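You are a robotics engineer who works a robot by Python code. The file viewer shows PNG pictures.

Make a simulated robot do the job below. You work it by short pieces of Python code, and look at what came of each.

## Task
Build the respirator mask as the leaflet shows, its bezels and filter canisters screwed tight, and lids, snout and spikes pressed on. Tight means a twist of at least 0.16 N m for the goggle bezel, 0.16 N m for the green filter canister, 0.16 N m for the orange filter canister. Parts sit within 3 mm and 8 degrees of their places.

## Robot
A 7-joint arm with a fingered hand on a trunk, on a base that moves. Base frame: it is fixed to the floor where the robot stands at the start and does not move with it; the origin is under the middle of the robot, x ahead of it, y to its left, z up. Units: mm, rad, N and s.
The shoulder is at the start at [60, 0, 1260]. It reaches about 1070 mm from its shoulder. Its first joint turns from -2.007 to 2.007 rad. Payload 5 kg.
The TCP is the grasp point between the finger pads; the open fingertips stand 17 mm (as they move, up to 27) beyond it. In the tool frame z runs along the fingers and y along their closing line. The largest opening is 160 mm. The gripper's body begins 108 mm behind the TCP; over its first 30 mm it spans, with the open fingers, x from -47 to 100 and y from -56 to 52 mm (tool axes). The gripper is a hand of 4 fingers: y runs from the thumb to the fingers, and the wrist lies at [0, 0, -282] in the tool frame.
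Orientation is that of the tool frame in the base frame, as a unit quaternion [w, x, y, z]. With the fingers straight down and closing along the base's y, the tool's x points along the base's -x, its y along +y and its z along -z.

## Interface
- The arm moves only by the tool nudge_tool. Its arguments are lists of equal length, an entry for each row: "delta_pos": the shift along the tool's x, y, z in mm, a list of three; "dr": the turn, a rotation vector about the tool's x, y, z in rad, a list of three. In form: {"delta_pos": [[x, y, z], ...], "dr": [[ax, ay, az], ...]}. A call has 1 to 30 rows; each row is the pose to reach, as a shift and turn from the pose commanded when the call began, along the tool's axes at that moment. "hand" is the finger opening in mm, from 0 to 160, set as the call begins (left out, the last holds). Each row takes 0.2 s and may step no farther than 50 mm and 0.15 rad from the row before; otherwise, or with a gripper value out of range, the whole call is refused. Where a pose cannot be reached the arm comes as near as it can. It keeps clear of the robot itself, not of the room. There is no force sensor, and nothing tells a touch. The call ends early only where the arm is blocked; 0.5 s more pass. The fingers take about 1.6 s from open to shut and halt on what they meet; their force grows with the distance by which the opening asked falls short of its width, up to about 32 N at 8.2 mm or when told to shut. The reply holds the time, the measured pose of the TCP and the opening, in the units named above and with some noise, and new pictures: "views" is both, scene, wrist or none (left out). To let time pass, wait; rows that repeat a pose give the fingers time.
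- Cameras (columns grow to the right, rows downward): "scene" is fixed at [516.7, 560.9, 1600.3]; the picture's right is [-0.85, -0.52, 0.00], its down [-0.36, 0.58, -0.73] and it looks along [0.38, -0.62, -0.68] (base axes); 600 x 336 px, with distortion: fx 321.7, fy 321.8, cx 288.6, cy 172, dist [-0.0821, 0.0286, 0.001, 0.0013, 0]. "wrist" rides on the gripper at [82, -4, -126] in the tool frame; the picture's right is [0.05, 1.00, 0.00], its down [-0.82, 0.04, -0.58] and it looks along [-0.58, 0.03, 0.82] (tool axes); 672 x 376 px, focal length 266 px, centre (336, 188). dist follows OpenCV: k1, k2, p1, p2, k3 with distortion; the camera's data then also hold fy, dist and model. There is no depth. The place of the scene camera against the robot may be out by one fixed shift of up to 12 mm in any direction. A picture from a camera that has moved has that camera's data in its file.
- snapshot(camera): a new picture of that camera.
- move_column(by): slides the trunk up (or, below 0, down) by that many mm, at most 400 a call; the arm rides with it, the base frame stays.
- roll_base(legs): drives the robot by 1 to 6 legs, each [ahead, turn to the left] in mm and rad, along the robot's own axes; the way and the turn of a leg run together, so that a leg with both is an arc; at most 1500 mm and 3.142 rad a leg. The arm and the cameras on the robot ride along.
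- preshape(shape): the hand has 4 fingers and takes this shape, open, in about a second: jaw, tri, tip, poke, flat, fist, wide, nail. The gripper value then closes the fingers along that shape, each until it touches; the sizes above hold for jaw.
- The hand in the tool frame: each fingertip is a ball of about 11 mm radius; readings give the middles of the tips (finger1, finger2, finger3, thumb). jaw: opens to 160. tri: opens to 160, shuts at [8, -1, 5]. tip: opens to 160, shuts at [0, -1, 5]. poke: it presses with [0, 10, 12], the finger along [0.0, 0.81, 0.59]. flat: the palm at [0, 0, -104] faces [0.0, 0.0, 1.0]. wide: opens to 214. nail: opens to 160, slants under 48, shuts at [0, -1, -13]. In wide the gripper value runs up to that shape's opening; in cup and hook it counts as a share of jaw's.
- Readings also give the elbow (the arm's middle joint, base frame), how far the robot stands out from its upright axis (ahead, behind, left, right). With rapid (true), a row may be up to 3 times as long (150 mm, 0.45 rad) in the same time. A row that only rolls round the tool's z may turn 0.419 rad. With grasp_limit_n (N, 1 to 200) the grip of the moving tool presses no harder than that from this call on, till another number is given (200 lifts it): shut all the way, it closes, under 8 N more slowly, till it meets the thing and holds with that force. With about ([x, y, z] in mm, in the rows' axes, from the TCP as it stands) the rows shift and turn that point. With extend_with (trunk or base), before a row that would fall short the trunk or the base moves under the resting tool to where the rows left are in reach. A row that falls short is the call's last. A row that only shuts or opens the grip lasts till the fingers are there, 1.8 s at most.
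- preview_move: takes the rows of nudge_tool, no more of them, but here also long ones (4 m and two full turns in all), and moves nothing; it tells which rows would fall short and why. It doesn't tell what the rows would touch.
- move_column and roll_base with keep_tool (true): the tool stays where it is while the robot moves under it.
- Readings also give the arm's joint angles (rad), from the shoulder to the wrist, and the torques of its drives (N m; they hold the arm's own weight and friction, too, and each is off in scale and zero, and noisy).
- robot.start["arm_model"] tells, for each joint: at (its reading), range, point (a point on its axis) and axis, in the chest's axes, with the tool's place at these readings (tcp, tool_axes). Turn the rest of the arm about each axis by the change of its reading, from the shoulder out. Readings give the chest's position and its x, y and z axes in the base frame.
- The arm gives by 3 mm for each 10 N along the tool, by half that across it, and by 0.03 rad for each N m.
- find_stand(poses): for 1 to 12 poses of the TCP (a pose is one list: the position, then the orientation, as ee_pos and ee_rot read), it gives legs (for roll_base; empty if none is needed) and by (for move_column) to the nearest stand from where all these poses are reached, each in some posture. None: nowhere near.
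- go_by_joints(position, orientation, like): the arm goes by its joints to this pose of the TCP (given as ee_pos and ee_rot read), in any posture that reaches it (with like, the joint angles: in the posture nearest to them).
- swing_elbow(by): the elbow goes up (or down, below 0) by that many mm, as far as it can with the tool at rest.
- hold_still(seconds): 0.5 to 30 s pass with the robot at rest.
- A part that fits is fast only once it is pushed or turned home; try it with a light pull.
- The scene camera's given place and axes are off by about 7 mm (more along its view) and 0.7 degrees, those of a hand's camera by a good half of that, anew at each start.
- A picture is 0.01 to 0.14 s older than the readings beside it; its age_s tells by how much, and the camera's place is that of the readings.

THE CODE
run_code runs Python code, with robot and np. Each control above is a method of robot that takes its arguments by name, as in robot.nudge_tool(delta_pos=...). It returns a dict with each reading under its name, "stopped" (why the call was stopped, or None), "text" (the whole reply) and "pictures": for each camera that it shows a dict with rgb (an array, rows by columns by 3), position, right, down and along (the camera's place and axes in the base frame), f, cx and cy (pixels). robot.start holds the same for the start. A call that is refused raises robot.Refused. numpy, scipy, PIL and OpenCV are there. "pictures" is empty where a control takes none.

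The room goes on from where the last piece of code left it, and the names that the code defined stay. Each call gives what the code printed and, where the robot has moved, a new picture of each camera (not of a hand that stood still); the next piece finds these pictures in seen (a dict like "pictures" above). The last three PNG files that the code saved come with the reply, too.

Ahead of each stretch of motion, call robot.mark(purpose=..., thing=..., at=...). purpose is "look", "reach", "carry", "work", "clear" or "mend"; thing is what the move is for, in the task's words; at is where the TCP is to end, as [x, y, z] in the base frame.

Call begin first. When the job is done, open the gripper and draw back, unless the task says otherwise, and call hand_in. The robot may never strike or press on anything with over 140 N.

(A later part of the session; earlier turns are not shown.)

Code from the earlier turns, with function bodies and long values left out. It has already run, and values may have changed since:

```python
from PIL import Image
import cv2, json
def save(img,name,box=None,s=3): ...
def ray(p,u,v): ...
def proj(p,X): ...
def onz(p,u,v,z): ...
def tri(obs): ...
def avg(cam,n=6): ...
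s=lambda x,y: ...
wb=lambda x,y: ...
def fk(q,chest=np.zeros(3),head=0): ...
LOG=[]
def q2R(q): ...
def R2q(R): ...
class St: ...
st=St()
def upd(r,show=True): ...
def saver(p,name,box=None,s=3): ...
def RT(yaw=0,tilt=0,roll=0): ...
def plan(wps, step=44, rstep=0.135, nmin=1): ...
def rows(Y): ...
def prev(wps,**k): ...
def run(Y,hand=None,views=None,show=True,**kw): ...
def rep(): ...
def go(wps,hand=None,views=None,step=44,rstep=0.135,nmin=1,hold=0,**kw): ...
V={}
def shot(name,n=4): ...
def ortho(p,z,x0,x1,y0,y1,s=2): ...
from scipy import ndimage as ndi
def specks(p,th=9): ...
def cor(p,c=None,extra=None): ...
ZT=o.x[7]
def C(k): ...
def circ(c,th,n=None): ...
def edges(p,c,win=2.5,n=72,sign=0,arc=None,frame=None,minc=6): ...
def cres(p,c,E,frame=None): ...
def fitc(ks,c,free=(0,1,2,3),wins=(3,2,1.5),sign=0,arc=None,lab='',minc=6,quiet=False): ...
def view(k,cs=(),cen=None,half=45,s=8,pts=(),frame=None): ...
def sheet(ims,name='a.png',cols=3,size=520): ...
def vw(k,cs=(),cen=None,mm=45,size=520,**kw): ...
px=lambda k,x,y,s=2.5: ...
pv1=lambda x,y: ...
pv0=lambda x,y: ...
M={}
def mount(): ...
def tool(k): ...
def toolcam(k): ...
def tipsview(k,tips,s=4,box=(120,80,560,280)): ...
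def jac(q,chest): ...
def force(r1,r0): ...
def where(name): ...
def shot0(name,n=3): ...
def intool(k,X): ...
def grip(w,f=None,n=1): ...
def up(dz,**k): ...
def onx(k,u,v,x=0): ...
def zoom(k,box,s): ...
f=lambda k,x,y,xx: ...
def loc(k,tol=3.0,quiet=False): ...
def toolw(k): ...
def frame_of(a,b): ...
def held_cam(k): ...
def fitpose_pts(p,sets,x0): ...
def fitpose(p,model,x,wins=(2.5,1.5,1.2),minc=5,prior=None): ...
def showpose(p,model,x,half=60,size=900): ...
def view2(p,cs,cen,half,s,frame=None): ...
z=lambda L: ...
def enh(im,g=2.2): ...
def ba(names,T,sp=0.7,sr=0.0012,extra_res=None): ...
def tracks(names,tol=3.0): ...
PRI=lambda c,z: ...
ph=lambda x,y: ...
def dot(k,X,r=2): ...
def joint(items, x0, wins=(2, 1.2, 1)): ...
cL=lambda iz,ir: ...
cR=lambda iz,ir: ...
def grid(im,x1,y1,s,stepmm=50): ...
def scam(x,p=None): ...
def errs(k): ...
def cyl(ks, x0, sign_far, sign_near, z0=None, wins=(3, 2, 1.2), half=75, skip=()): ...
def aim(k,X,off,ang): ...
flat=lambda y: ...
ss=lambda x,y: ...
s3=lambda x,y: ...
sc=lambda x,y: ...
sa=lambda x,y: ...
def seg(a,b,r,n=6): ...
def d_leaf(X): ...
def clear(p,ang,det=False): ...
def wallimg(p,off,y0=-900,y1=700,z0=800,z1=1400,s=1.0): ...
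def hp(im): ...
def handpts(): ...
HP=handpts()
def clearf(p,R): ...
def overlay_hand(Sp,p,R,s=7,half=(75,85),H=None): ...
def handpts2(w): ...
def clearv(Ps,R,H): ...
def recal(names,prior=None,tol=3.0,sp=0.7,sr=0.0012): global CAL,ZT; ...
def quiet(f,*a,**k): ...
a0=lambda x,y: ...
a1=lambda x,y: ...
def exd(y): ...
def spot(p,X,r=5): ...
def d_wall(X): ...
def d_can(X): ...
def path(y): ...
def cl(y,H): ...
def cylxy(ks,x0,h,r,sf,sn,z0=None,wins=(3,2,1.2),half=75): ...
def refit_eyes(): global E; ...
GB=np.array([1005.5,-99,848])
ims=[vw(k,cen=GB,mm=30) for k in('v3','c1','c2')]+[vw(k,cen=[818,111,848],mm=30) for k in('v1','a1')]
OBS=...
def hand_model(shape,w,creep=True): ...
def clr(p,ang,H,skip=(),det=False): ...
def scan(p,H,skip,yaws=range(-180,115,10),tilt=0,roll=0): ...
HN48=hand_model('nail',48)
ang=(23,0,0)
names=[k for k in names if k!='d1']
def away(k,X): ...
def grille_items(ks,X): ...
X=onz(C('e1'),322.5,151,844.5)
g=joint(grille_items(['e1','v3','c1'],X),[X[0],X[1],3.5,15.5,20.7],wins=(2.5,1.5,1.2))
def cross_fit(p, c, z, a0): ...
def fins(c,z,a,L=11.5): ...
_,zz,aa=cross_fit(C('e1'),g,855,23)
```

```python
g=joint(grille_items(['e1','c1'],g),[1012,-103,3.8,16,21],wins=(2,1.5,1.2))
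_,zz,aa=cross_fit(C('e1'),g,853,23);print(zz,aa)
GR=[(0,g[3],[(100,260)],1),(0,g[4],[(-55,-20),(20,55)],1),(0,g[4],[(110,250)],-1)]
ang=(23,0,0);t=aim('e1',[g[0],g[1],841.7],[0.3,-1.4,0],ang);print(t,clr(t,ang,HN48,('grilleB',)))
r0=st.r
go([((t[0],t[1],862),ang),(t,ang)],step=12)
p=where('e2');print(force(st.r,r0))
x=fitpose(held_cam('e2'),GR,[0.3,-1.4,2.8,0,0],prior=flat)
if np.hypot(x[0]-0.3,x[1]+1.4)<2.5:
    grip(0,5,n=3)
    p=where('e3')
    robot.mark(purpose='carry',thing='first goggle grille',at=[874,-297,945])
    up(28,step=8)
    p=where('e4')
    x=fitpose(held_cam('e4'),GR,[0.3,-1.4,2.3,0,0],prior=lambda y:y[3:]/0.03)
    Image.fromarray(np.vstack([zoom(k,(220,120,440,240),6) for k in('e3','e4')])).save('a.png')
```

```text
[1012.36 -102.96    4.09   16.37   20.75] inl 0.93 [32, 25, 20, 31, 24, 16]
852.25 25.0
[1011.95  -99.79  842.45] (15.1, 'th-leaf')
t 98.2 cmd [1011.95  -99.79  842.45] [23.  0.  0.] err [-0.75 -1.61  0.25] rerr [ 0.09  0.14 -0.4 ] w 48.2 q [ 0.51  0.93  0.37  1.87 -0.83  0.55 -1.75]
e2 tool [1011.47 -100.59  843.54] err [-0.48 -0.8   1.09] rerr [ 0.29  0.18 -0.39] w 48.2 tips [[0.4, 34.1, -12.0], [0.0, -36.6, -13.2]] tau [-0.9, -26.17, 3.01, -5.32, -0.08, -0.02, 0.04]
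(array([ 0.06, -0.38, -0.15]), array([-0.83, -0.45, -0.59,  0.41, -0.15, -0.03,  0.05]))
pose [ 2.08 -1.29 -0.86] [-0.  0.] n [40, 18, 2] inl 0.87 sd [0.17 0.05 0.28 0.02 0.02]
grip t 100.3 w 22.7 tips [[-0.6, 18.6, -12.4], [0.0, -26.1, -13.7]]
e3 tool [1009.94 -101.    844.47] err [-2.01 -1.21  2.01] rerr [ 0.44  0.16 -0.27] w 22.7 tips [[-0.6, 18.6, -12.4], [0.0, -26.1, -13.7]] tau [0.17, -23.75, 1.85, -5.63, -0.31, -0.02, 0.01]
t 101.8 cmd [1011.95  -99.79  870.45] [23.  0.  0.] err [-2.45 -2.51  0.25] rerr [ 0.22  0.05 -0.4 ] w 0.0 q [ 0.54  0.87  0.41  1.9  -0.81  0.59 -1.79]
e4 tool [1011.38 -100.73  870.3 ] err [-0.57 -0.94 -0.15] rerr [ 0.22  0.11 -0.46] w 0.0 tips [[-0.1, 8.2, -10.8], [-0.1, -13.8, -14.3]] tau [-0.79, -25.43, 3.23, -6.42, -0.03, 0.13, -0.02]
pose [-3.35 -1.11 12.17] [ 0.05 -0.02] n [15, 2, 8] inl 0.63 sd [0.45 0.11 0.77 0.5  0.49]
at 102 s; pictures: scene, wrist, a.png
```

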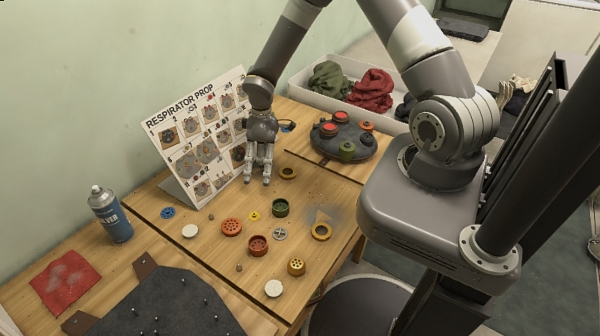

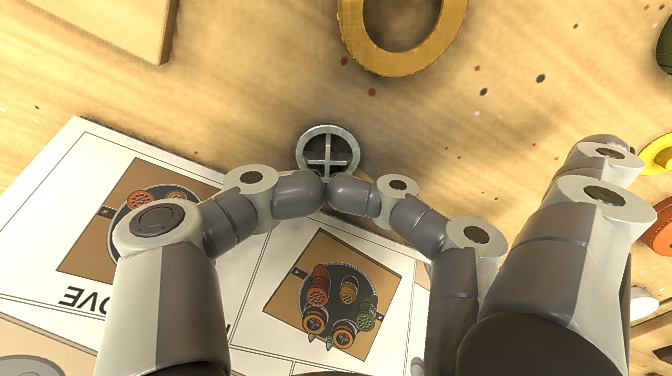

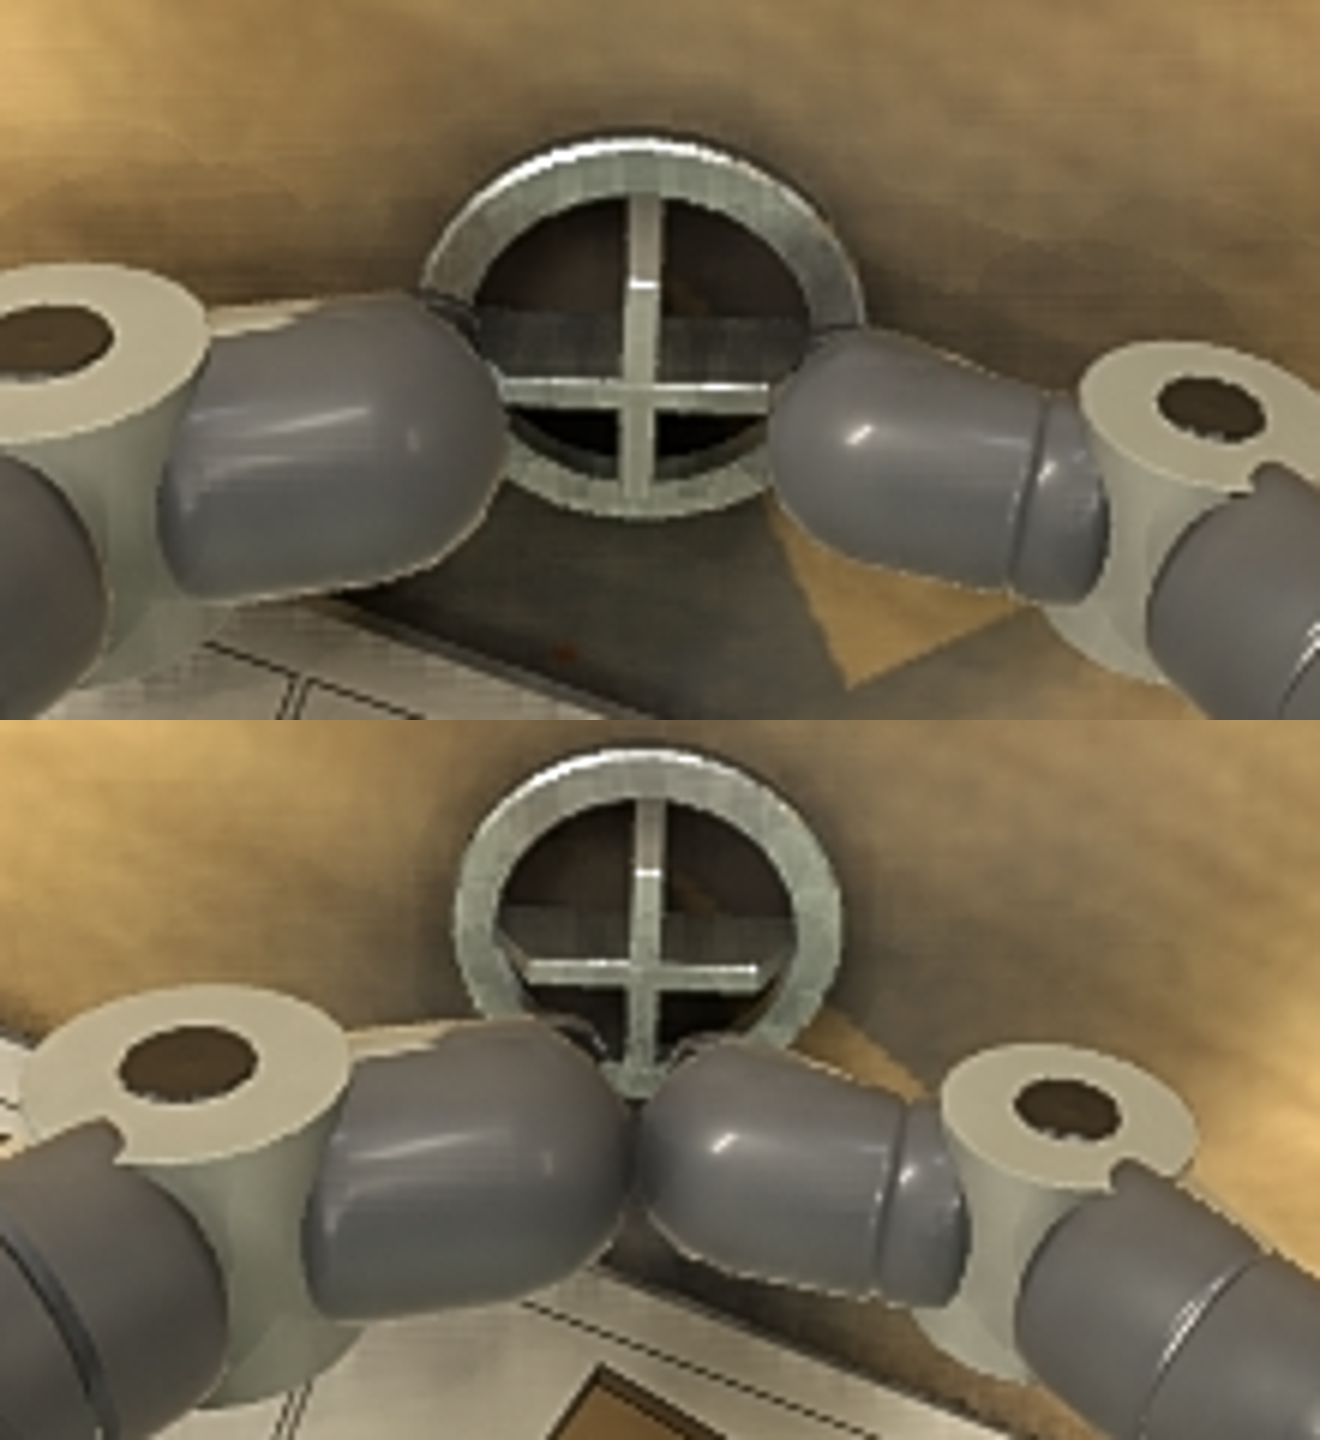

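```python
loc('e4');g=cylxy(['e4'],[1012,-102],3,20.75,1,1,wins=(4,2,1.2),half=1) if False else g
it=[('e4',lambda x:np.array([x[0],x[1],ZT+4.09,16.37]),[(away('e4',g)+100,away('e4',g)+260)],1)]
gx=joint(it,[1012,-101.5],wins=(4,2,1.2))
robot.mark(purpose='mend',thing='first goggle grille, which the nails missed',at=[1012,-100,840])
ang=(23,0,0.8);t=aim('e4',[gx[0],gx[1],839.6],[0.0,-1.4,0],ang);print(t,errs('e4')[0])
r0=st.r
go([((t[0],t[1],866),ang),((t[0],t[1],858),ang),(t,ang)],hand=48,step=6,grasp_limit_n=200)
p=where('e5');loc('e5');print(force(st.r,LOG[[i for i,r in enumerate(LOG) if r['t']<98.3][-1]]),errs('e5')[0])
x=fitpose(held_cam('e5'),GR,[0.3,-1.4,3.8,-0.014,0],prior=lambda y:(y[3:]-[-0.014,0])/0.001)
Image.fromarray(np.vstack([zoom(k,(220,120,440,240),6) for k in('e2','e5')])).save('a.png')
```

```text
loc e4 14 [ 0.03 -0.03  0.1 ] [-0.18 -1.31  0.03] med 0.17
[1013.55 -104.15] inl 1.0 [33]
[1013.77 -100.8   839.7 ] [-0.76 -2.06 -0.08]
t 103.6 cmd [1013.77 -100.8   839.7 ] [23.   0.   0.8] err [-0.07 -1.1   0.7 ] rerr [-0.02  0.19 -0.4 ] w 48.8 q [ 0.52  0.95  0.38  1.86 -0.82  0.56 -1.77]
e5 tool [1013.65 -100.66  840.02] err [-0.12  0.14  0.31] rerr [-0.08  0.15 -0.38] w 48.8 tips [[-0.7, 34.7, -11.4], [-0.2, -36.9, -14.5]] tau [-0.79, -26.8, 3.1, -5.66, -0.08, -0.03, 0.04]
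loc e5 6 [ 0.05 -0.05  0.07] [-0.1  -1.69 -0.63] med 0.37
(array([ 0.08, -0.13,  1.24]), array([ 0.11, -0.63,  0.09, -0.34,  0.  , -0.01,  0.  ])) [-0.15 -1.33 -0.22]
pose [ 0.89 -1.71  1.87] [-0.8  0. ] n [40, 16, 2] inl 0.93 sd [0.17 0.06 0.28 0.02 0.02]
at 104 s; pictures: scene, wrist, a.png
```

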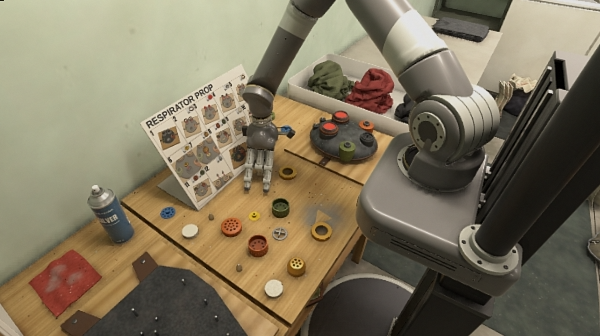

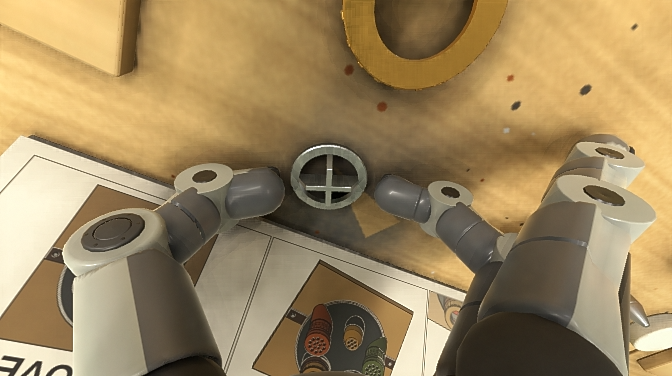

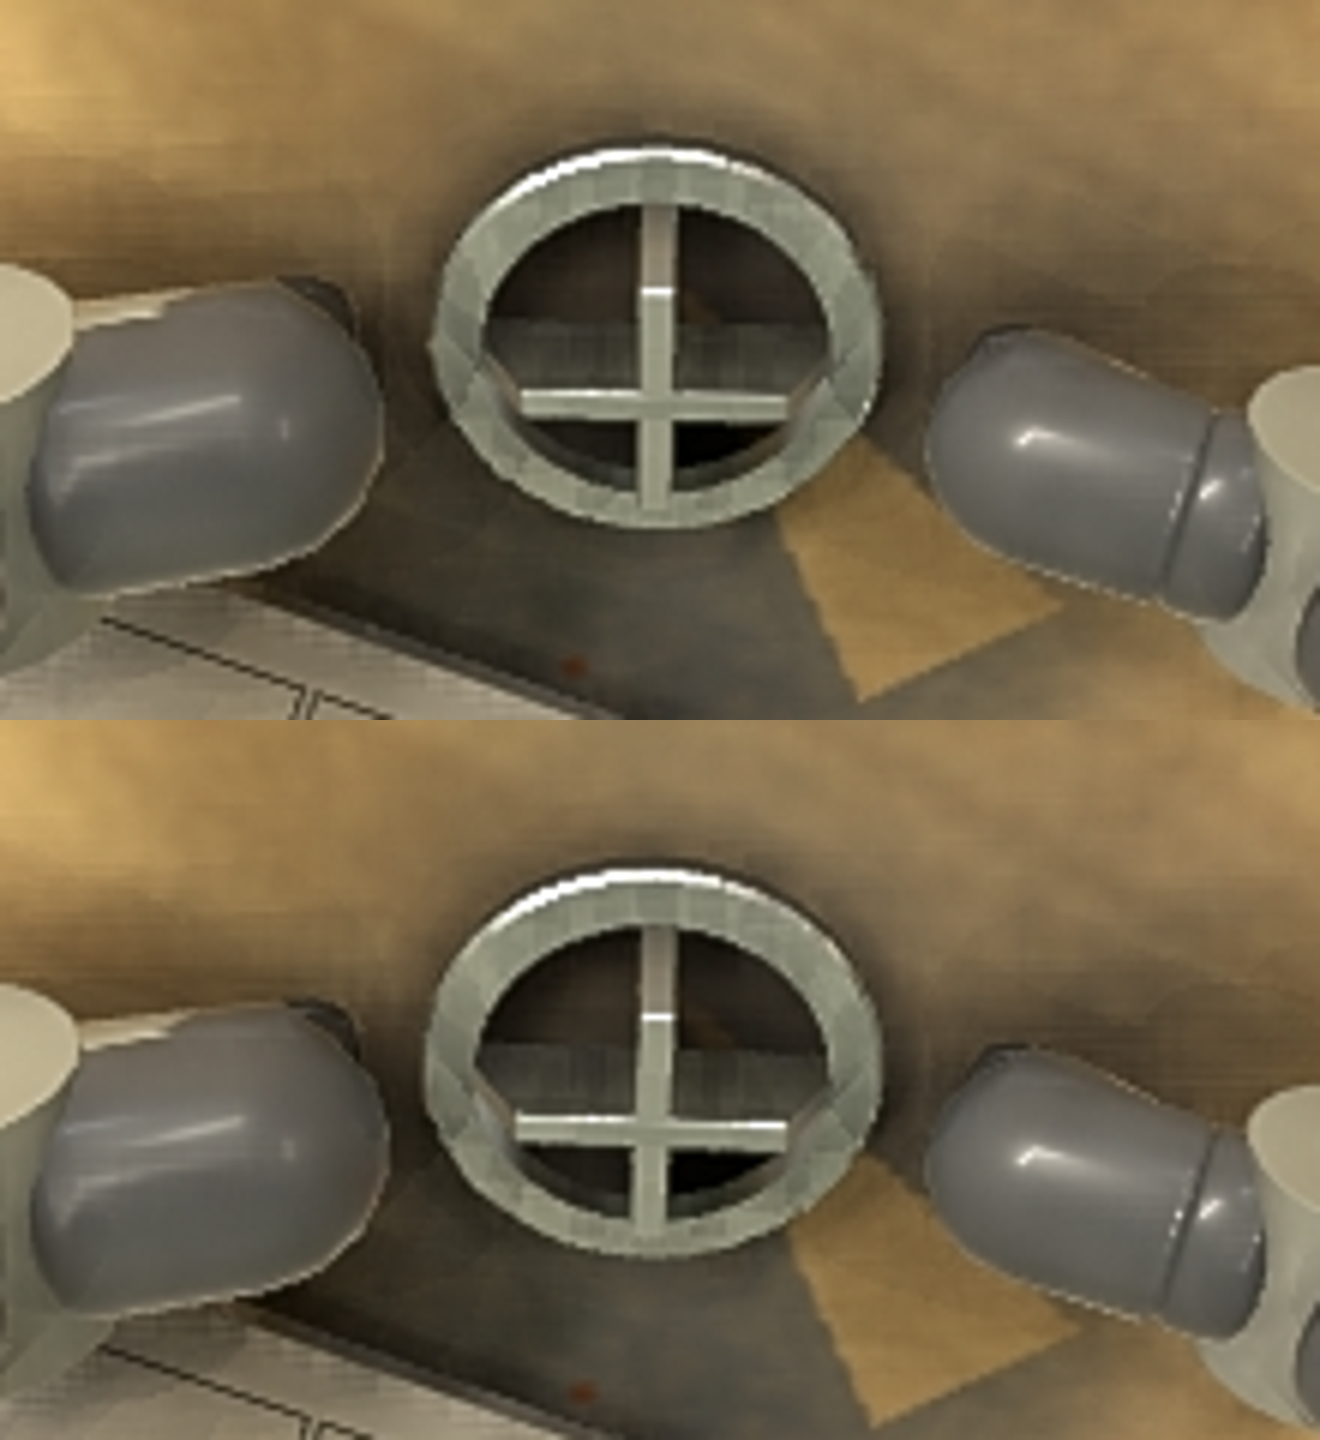

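```python
r0=st.r
for i in range(3):
    up(-2.0,show=False);F,dt=force(st.r,r0);print(st.cp[2],st.p[2],F,dt)
    if F[2]<-2.0: break
p=where('e6');loc('e6');print(errs('e6')[0])
```

```text
837.7020158386237 839.2 [ 0.21  0.2  -2.84] [-0.01  1.49 -0.13  0.19  0.03 -0.04 -0.02]
e6 tool [1013.11 -102.12  837.72] err [-0.66 -1.32  0.02] rerr [-0.09  0.07 -0.32] w 48.2 tips [[0.1, 34.3, -12.4], [-0.2, -36.9, -14.5]] tau [-0.8, -25.31, 2.97, -5.47, -0.05, -0.07, 0.02]
loc e6 6 [ 0.07 -0.06 -0.01] [ 0.44 -0.19  0.64] med 0.33
[-0.09 -1.37  0.77]
at 104 s; pictures: scene, wrist
```

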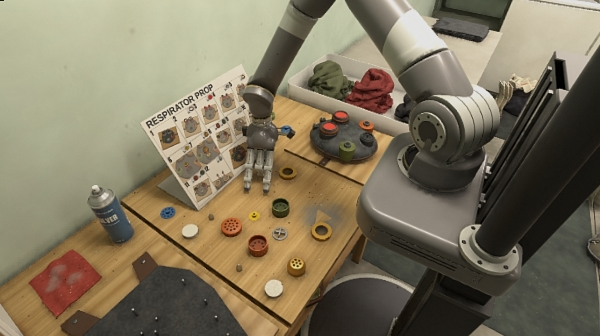

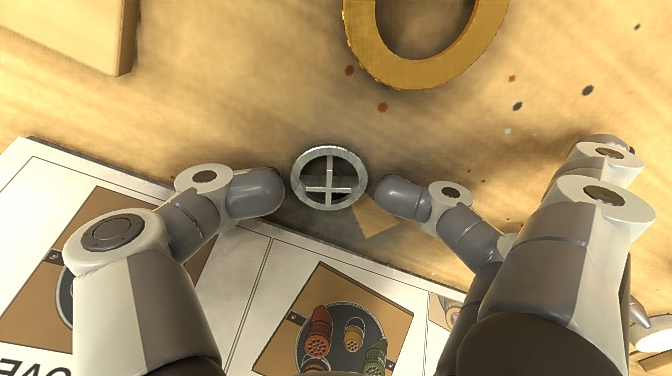

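```python
robot.mark(purpose='reach',thing='first goggle grille',at=[1013.5,-102,838.5])
grip(0,5,n=2)
p=where('e7')
ks=['e7']
if st.w>29:
    robot.mark(purpose='carry',thing='first goggle grille',at=[874,-297,942])
    up(30,step=8)
    p=where('e8');ks.append('e8')
    x=fitpose(held_cam('e8'),GR,[0.9,-1.7,3,-0.014,0],prior=lambda y:(y[3:]-[-0.014,0])/0.03)
Image.fromarray(np.vstack([zoom(k,(220,120,440,240),6) for k in ks])).save('a.png')
```

```text
grip t 104.9 w 35.2 tips [[0.5, 28.0, -10.9], [0.3, -30.7, -14.1]]
e7 tool [1013.27 -102.27  837.81] err [-0.49 -1.47  0.11] rerr [-0.17  0.03 -0.31] w 35.2 tips [[0.5, 28.0, -10.9], [0.3, -30.7, -14.1]] tau [-0.7, -24.82, 3.29, -4.81, 0.09, 0.09, 0.02]
t 106.4 cmd [1013.77 -100.8   867.7 ] [23.   0.   0.8] err [-1.77 -2.3  -0.2 ] rerr [-0.11  0.05 -0.4 ] w 33.8 q [ 0.54  0.89  0.41  1.88 -0.81  0.6  -1.8 ]
e8 tool [1013.79 -103.04  866.52] err [ 0.03 -2.24 -1.18] rerr [-0.    0.03 -0.34] w 33.8 tips [[0.5, 27.3, -11.5], [0.3, -30.7, -14.1]] tau [-0.37, -25.64, 3.63, -6.3, -0.02, 0.15, -0.04]
pose [-1.02 -1.56  4.86] [-0.95  1.99] n [40, 14, 5] inl 0.92 sd [0.26 0.04 0.42 0.3  0.41]
at 106 s; pictures: scene, wrist, a.png
```

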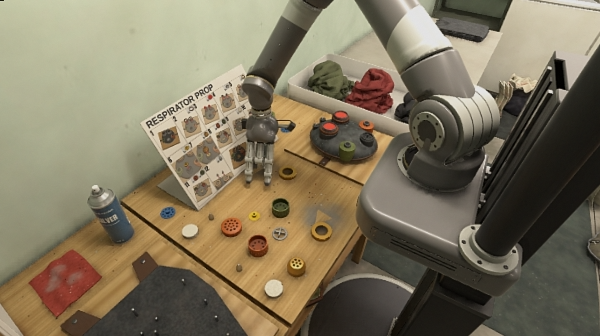

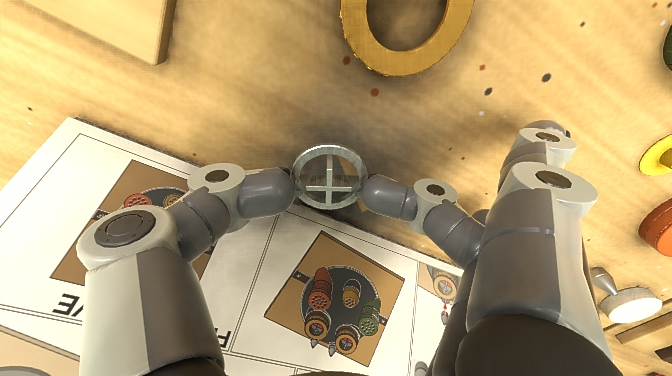

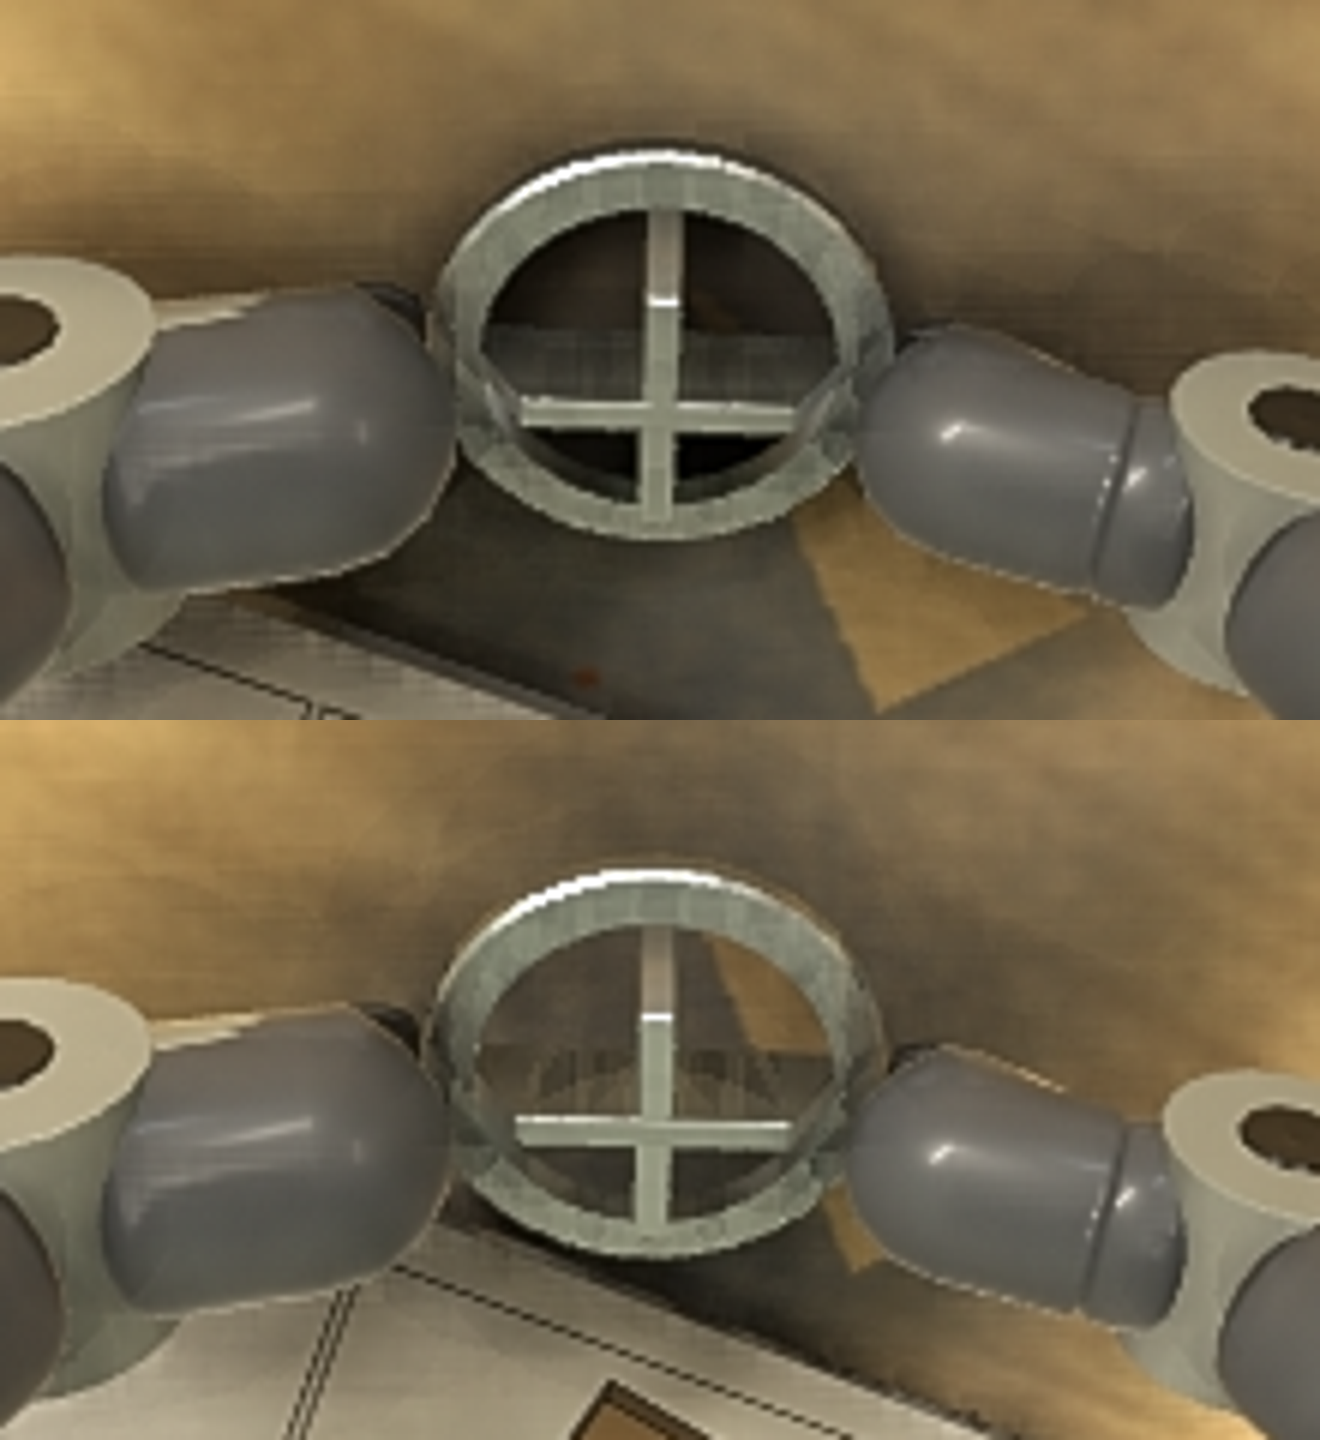

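```python
hc=held_cam('e8');print(cross_fit(hc,[-0.2,-1.6],12.5,1),st.r['fingertips'])
ang=(-4.8,0,0.8)
go([((975,-150,945),(15,0,.8)),((895,-270,980),(-2,0,.8)),((875,-295.5,962),ang)],step=38)
p=where('e9');loc('e9');print(errs('e9')[0]);refit_eyes()
x=fitpose(held_cam('e9'),GR,[-0.2,-1.6,3.6,-0.014,0],prior=lambda y:np.r_[(y[3:]-[-0.014,0])/0.02,(y[2]-3.6)/0.7])
print(cross_fit(held_cam('e9'),x,12.5,1))
m2=fitc(['e9'],M['eyeL'],free=(0,1),arc=[(120,240)],sign=(0,1,1),lab='rim',wins=(2,1.2,1))
sheet([showpose(held_cam('e9'),GR,x,55,800),enh(vw('e9',[M['eyeR'],M['eyeL']],cen=(M['eyeR'][:3]+M['eyeL'][:3])/2,mm=80,size=800),1.5)],cols=2,size=800)
```

```text
(np.float32(-314.61392), np.float64(11.75), np.float64(1.0)) [[29.8, 106.4, 0.4], [0.5, 27.3, -11.5], [-30.1, 102.9, 1.4], [0.3, -30.7, -14.1]]
t 108.7 cmd [ 875.  -295.5  962. ] [-4.8  0.   0.8] err [-0.7 -1.5  0.5] rerr [ 0.    0.04 -0.24] w 33.8 q [ 1.06  0.61  0.42  2.06 -0.6   0.66 -1.98]
e9 tool [ 873.69 -296.24  961.02] err [-1.31 -0.74 -0.98] rerr [ 0.12  0.03 -0.25] w 33.8 tips [[0.5, 27.3, -11.5], [0.3, -30.7, -14.1]] tau [-0.78, -21.83, 2.02, -7.15, -0.1, 0.0, 0.04]
loc e9 30 [-0.01 -0.05  0.01] [0.7  0.18 0.39] med 0.23
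[-0.5  -0.57 -0.52]
[ 873.96 -298.24  868.33 -383.95  943.37   22.66   23.76  921.6    32.02] inl 0.8 [33, 38, 36, 14, 21, 22, 20, 18, 37, 36, 6, 16, 20, 22, 20, 34, 33, 34, 23]
(array([ 874.49, -298.19,  931.04]), [0.1, 0.1, 0.2, 0.2, 0.1, 0.4]) (array([ 868.28, -383.59,  932.36]), [0.2, 0.1, 0.3])
[ 874.23 -298.21  943.37   22.66] [ 868.3  -383.77  943.37   22.66]
pose [-0.25 -1.51  4.09] [0.38 0.08] n [40, 17, 6] inl 0.92 sd [0.21 0.05 0.34 0.37 0.3 ]
(np.float32(-304.4439), np.float64(11.75), np.float64(2.5))
rim [ 873.69 -298.26  943.37   22.66] n [24] inl 0.83 med 0.1
at 109 s; pictures: scene, wrist, a.png
```

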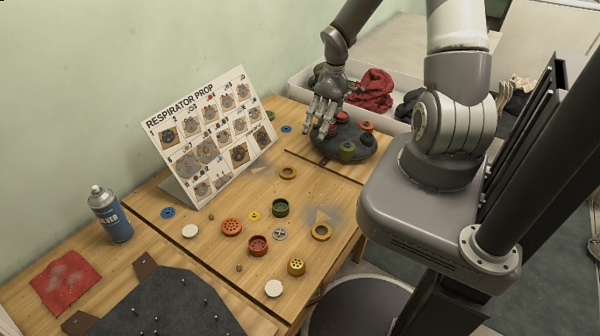

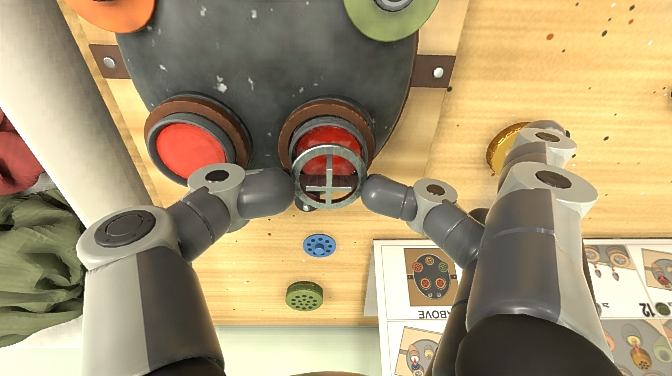

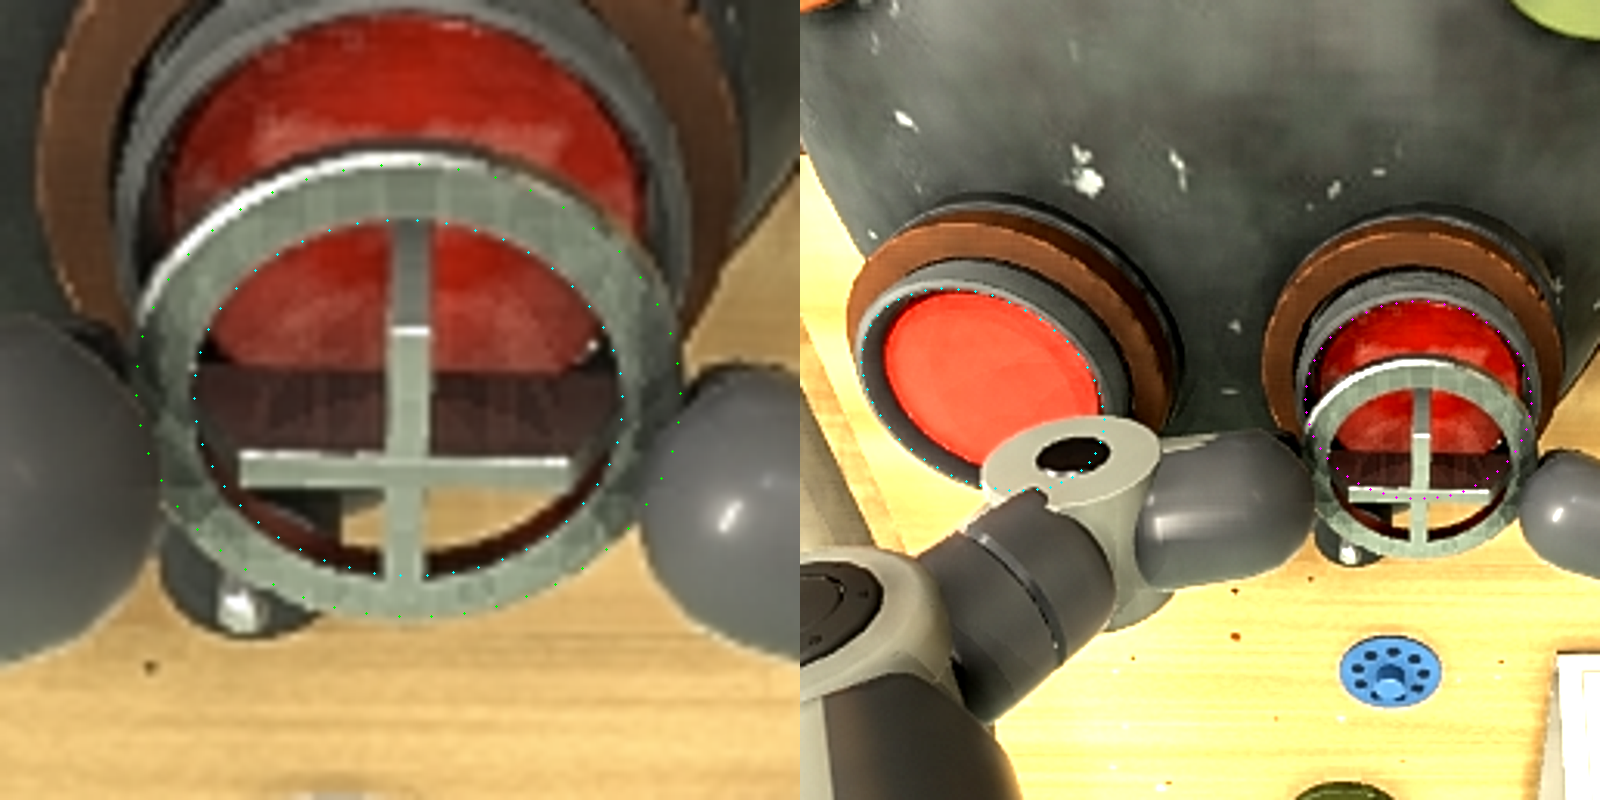

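```python
ang=(-5.2,0,0.5)
t=aim('e9',[874.05,-298.25,941.8],[-0.2,-1.5,0],ang);print(t)
r0=st.r
go([(t,ang)],step=8)
p=where('e10');print(force(st.r,r0))
robot.mark(purpose='clear',thing='first goggle grille',at=[875,-285,985])
grip(48)
p=where('e11');loc('e11')
gg=fitc(['e11'],[*M['eyeL'][:2],942.2,16.37],free=(0,1,2),arc=[(100,260)],sign=(0,1,1),lab='grille');print(cross_fit(C('e11'),gg,950,-3))
sheet([enh(vw(k,[M['eyeL'],gg],mm=45,size=800),1.3) for k in('e10','e11')],cols=2,size=800)
```

```text
[ 874.89 -296.21  942.34]
t 109.8 cmd [ 874.89 -296.21  942.34] [-5.2  0.   0.5] err [-1.59 -1.49 -1.04] rerr [0.3  0.01 0.27] w 33.8 q [ 1.04  0.65  0.4   2.06 -0.62  0.62 -1.95]
e10 tool [ 873.83 -297.66  943.01] err [-1.06 -1.45  0.67] rerr [0.34 0.08 0.11] w 33.8 tips [[0.5, 27.3, -11.5], [0.3, -30.7, -14.1]] tau [-0.08, -23.25, 2.37, -6.5, 0.0, -0.01, 0.01]
(array([-0.22,  0.44,  2.24]), array([ 0.7 , -1.42,  0.35,  0.65,  0.1 , -0.01, -0.03]))
grip t 111.1 w 48.6 tips [[-0.4, 34.0, -11.1], [0.6, -36.9, -14.0]]
e11 tool [ 872.78 -297.86  943.06] err [-2.11 -1.65  0.72] rerr [ 0.28  0.05 -0.35] w 48.6 tips [[-0.4, 34.0, -11.1], [0.6, -36.9, -14.0]] tau [-0.51, -22.52, 2.17, -6.73, -0.02, 0.06, 0.01]
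loc e11 20 [ 0.02 -0.03  0.04] [ 0.92  0.56 -0.46] med 0.2
grille [ 875.24 -298.49  941.79   16.37] n [32] inl 1.0 med 0.04
(np.float32(-501.85895), np.float64(949.5), np.float64(-3.5))
at 111 s; pictures: scene, wrist, a.png
```

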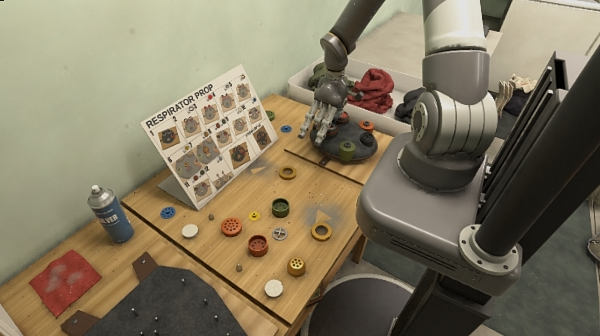

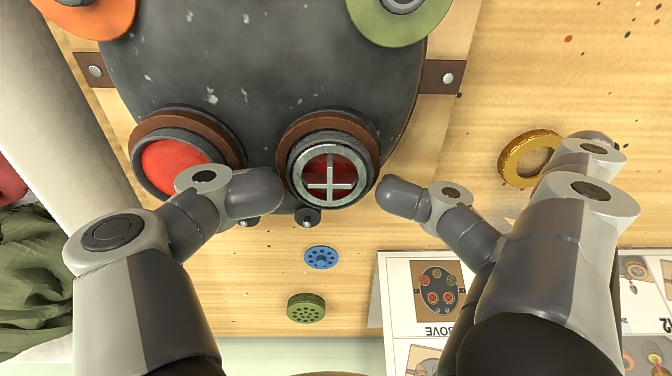

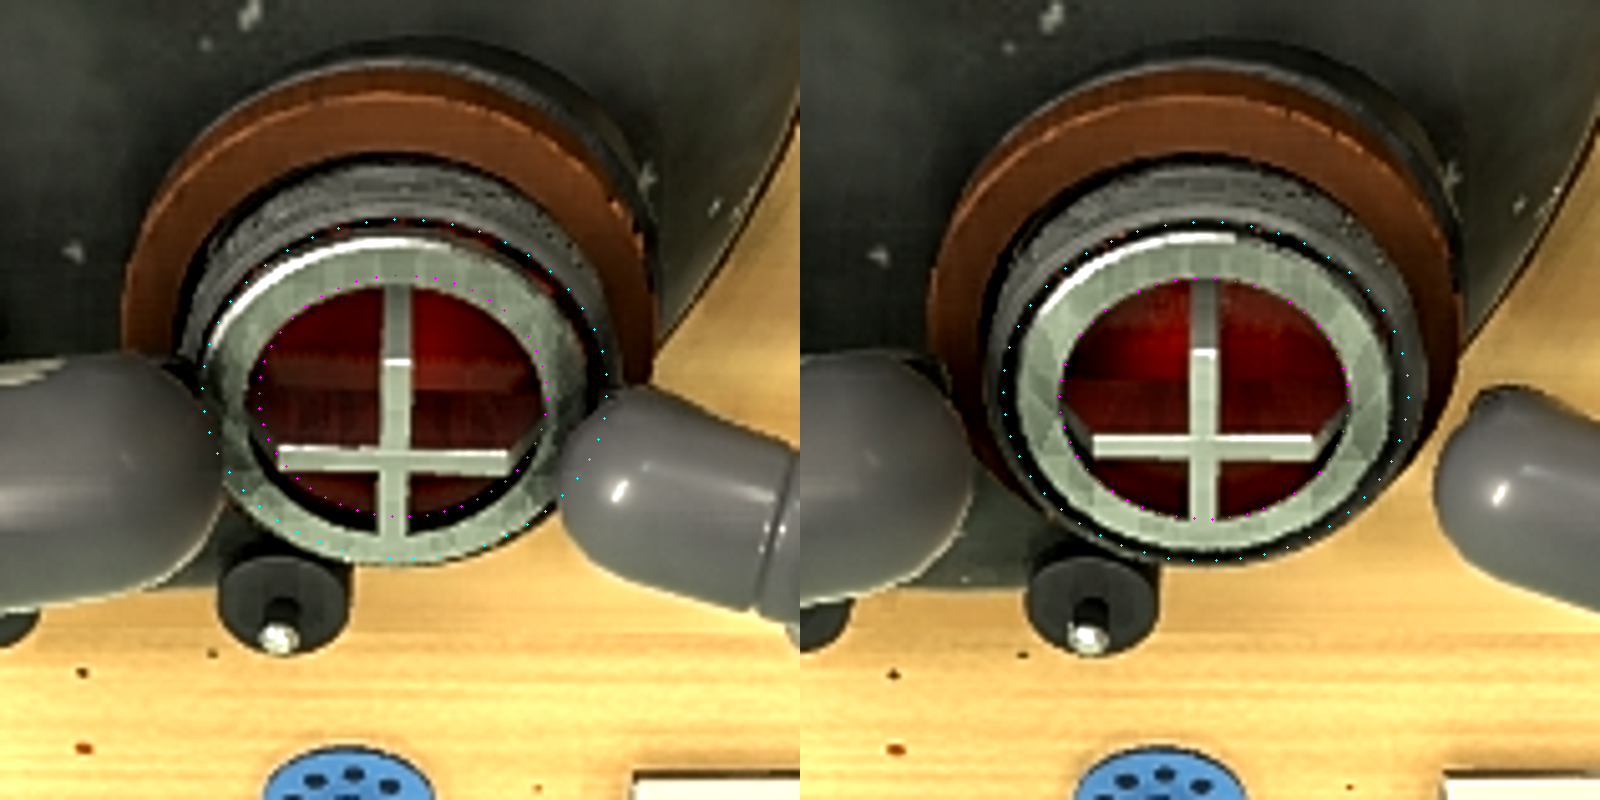

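```python
GS=(1,0,-0.2)
va=fitc(['v4','g1','v2'],[916,96,843,16.5],free=(0,1,2,3),sign=(0,-.3,1),lab='valve disc',arc=[(0,360)])
vk=fitc(['v4','g1','v2'],[*va[:2],852,3.0],free=(0,1,2,3),sign=1,lab='valve hole')
cg=fitc(['v1','v2'],[860,41,871,26.5],lab='canG rim',sign=(1,0,0),arc=[(-30,120)],wins=(3,2,1.2),free=(0,1,2))
cgb=fitc(['v1','v2','e1'],[*cg[:2],841,26.5],lab='canG base',sign=(1,0,0),arc=[(150,300)],free=(0,1,3))
lo=cyl(['v4','c1','c4','v2'],[944,168,16,29],(0,1,0),(0,1,0),wins=(4,2.5,1.2),half=60)
ga=joint(grille_items(['v1'],[818,111])[:1]+grille_items(['a1'],[818,111])[:1],[818,111,4.09,16.37,20.75][:5],wins=(2,1.2)) if False else None
print(cross_fit(C('v1'),[818,111],852.3,15))
sheet([vw('v4',[va,vk],mm=25),vw('g1',[va,vk],mm=25),vw('v2',[cg,cgb],mm=45),vw('v1',[cg,cgb],mm=45),vw('c1',[[lo[0],lo[1],ZT+lo[2],lo[3]],[lo[0],lo[1],ZT,lo[3]]],mm=45),vw('v4',[[lo[0],lo[1],ZT+lo[2],lo[3]],[lo[0],lo[1],ZT,lo[3]]],mm=45)])
```

```text
valve disc [917.84  97.35 840.27  17.41] n [72, 66, 71] inl 0.73 med 0.28
valve hole [917.34  96.38 851.61   3.44] n [72, 72, 72] inl 1.0 med 0.11
canG rim [866.79  52.43 856.57  26.5 ] n [30, 29] inl 0.75 med 0.21
canG base [863.64  50.42 841.    25.89] n [18, 22, 2] inl 0.36 med 0.7
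[945.18 167.17  15.88  28.81] inl 0.96 [11, 25, 22, 16, 21, 16, 22, 24]
(np.float32(-117.45975), np.float64(852.8), np.float64(19.5))
at 111 s; pictures: a.png
```

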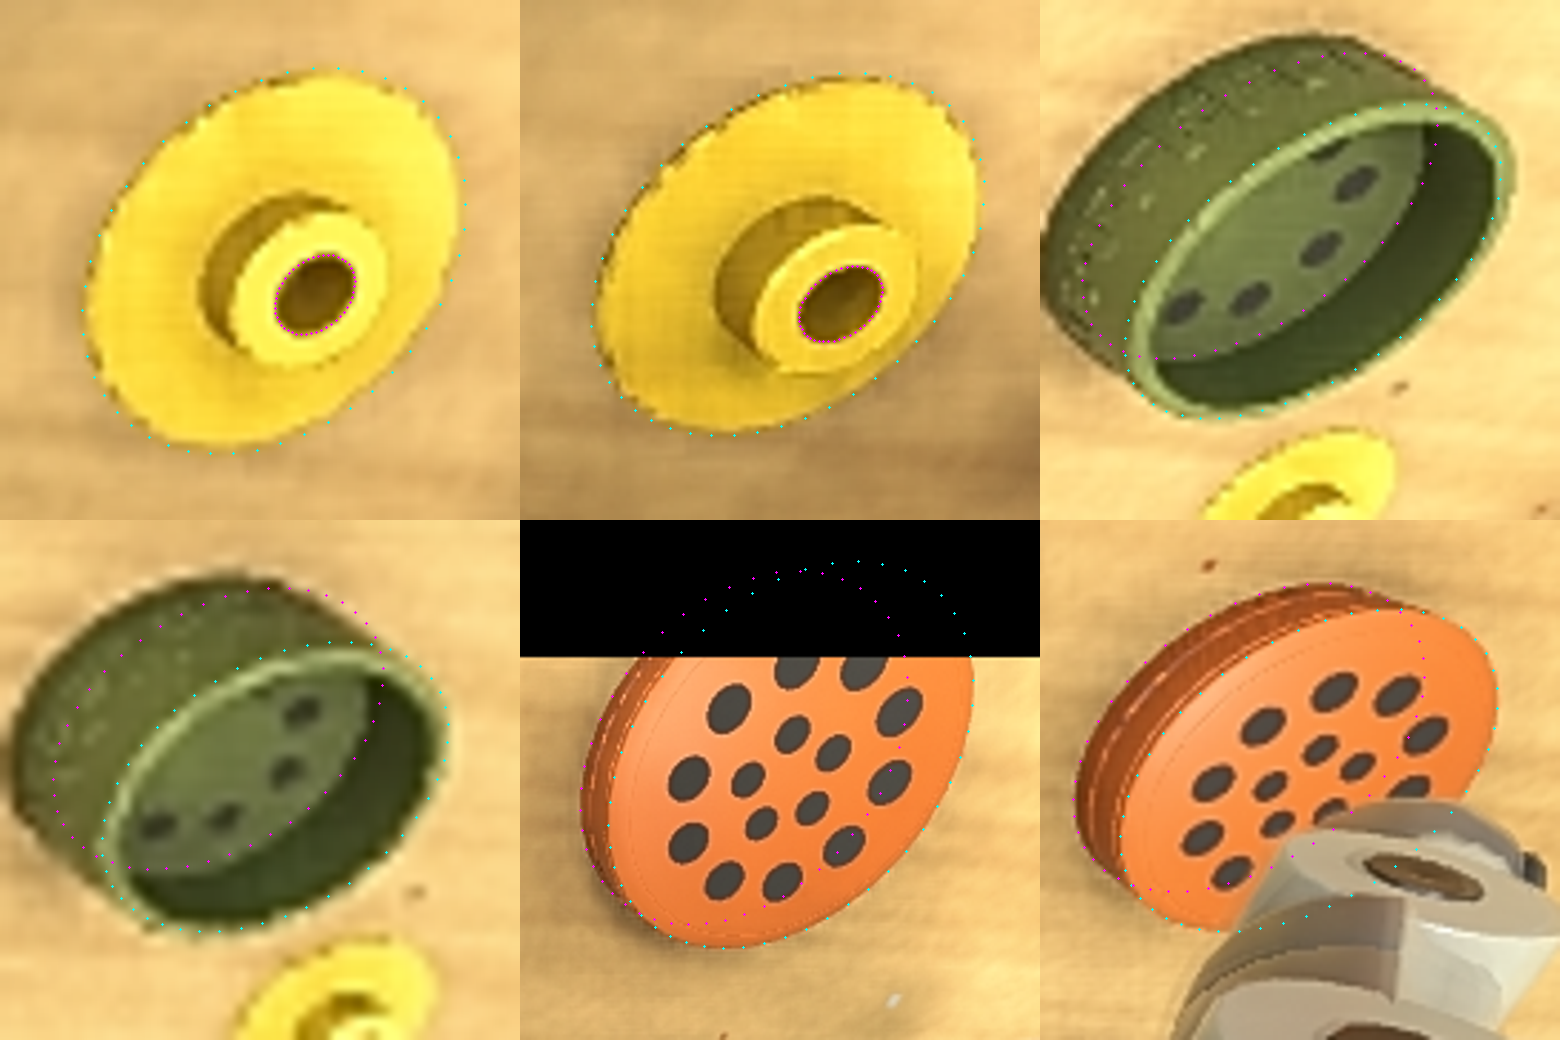

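```python
cg=cyl(['v1','v2'],[860,41,35,26],(1,0,0),(1,0,0),wins=(4,2.5,1.2),half=65)
OBS.update(canG=(cg[0],cg[1],26.5,ZT+cg[2]),canO=(842,182,27,ZT+cg[2]),valve=(917.3,96.4,17,842.5),valve_k=(917.3,96.4,7,851.6),lidO=(945.2,167.2,29,856.6),neckL=(874.1,-298.3,24.5,943.3),grilleL=(874.1,-298.3,15,950));del OBS['grilleB']
def hand_model_n(w):
    H=hand_model('nail',w,False)
    for nm,sx in(('f1',30),('f3',-30)): H[nm]=np.vstack([H[nm],seg((sx,103,1),(sx,94,-27),10.2),seg((sx,113,-5),(sx,100,-32),10.2)])
    return H
HN48=hand_model_n(48)
for y_ in(-94,-97,-100,-103,-106): print(y_,clr([818,111,838.5],(y_,0,0.8),HN48,('grilleA',),det=9))
robot.mark(purpose='reach',thing='second goggle grille',at=[818,111,838])
ang=(-100,0,0.8)
wps=[((873,-285,982),(-10,0,.8)),((840,-60,960),(-62,0,.8)),((819,110,900),ang)]
r=prev(wps)
if 'every row' in r['text']:
    go(wps,grasp_limit_n=200)
    p=where('f1');loc('f1',tol=4);print(errs('f1')[0])
```

```text
[861.2   40.2   29.72  25.48] inl 0.81 [26, 26, 25, 26]
-94 {'f1-lidO': -4.6, 'f3-valve': -4.6, 'f3-valve_k': 5.2}
-97 {'f1-valve': 5.3, 'f1-lidO': 1.8, 'f3-valve': 0.5}
-100 {'f1-valve': 0.1, 'f1-lidO': 8.1, 'f3-valve': 5.8}
-103 {'f1-valve': -5.1, 'f1-valve_k': 4.7}
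-106 {'f1-valve': -10.2, 'f1-valve_k': -0.5, 'f3-canG': 5.1}
every row is in reach
fingertips at the last pose, as now bent (base frame): [[944.0, 117.0, 914.0], [852.0, 103.0, 912.0], [935.0, 58.0, 916.0], [782.0, 116.0, 914.0]]
t 114.4 cmd [819. 110. 900.] [-100.     0.     0.8] err [-1.4 -0.7 -1.1] rerr [-0.24  0.17 -0.3 ] w 48.6 q [-0.4   0.56 -0.04  2.47  0.1   0.12  0.38]
f1 tool [815.73 109.62 899.83] err [-3.27 -0.38 -0.17] rerr [-0.29  0.27 -0.34] w 48.6 tips [[-0.4, 34.0, -11.1], [0.6, -36.9, -14.0]] tau [-0.32, -18.86, -0.92, -2.95, 0.01, -0.13, 0.02]
loc: few 1
[-3.27 -0.38 -0.17]
at 114 s; pictures: scene, wrist
```

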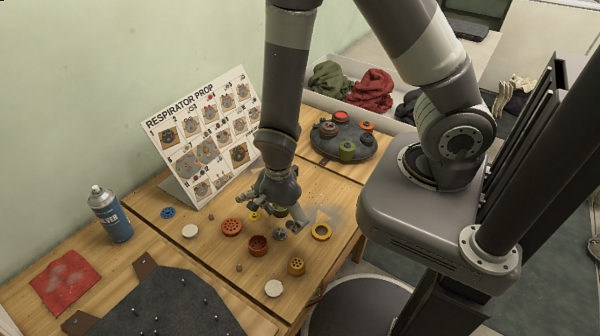

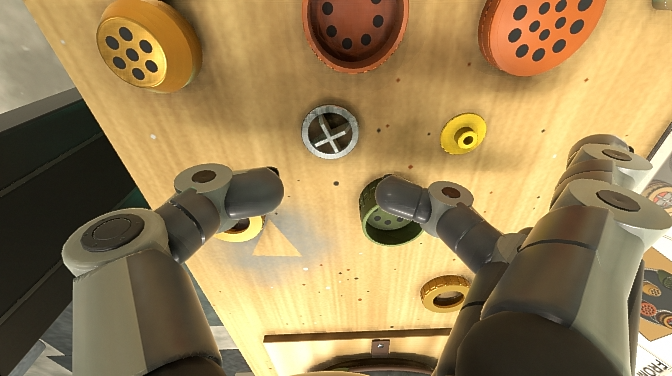

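```python
V['f1']['rgb']=avg('wrist',8)['rgb'];V['f1']['sp']=specks(V['f1'],7)
c=C('f1');Q=np.array([onz(c,u,v,ZT)[:2] for u,v,a in V['f1']['sp']])
D=(st.XY[None]-Q[:,None]).reshape(-1,2);D=D[np.linalg.norm(D,axis=1)<12];print(len(Q),D.round(1))
Image.fromarray(np.hstack([grid(ortho(C(k),ZT,700,1000,-160,200,2.4),1000,200,2.4) for k in('f1','v1')])).save('a.png')
```

```text
70 [[-1.2 -0.9]
 [ 4.3 -0.1]
 [ 4.8  0.2]
 [-1.7 -2.5]
 [ 4.8  0.1]
 [ 4.3  0.1]
 [ 4.7  0.2]
 [ 4.  -0.1]
 [ 5.   0.7]
 [ 4.9  0.6]
 [ 4.3  0.4]
 [ 4.2  0.2]
 [ 4.1  0.3]
 [ 4.3  0.5]
 [ 4.7  0.4]
 [ 4.5  0.6]
 [-4.8 -4. ]
 [ 4.7  0.9]
 [ 4.6  0.9]
 [ 4.7  0.7]
 [-5.  -0.2]
 [ 4.6  0.9]
 [ 4.7  0.6]
 [ 4.9  1.3]
 [ 5.2  1.1]
 [ 4.7  0.8]
 [ 4.7  1. ]
 [ 5.   1.3]
 [ 4.5  0.9]
 [ 5.7  1.5]
 [ 4.3  0.9]
 [ 5.   1. ]
 [ 4.8  1.2]]
at 114 s; pictures: a.png
```

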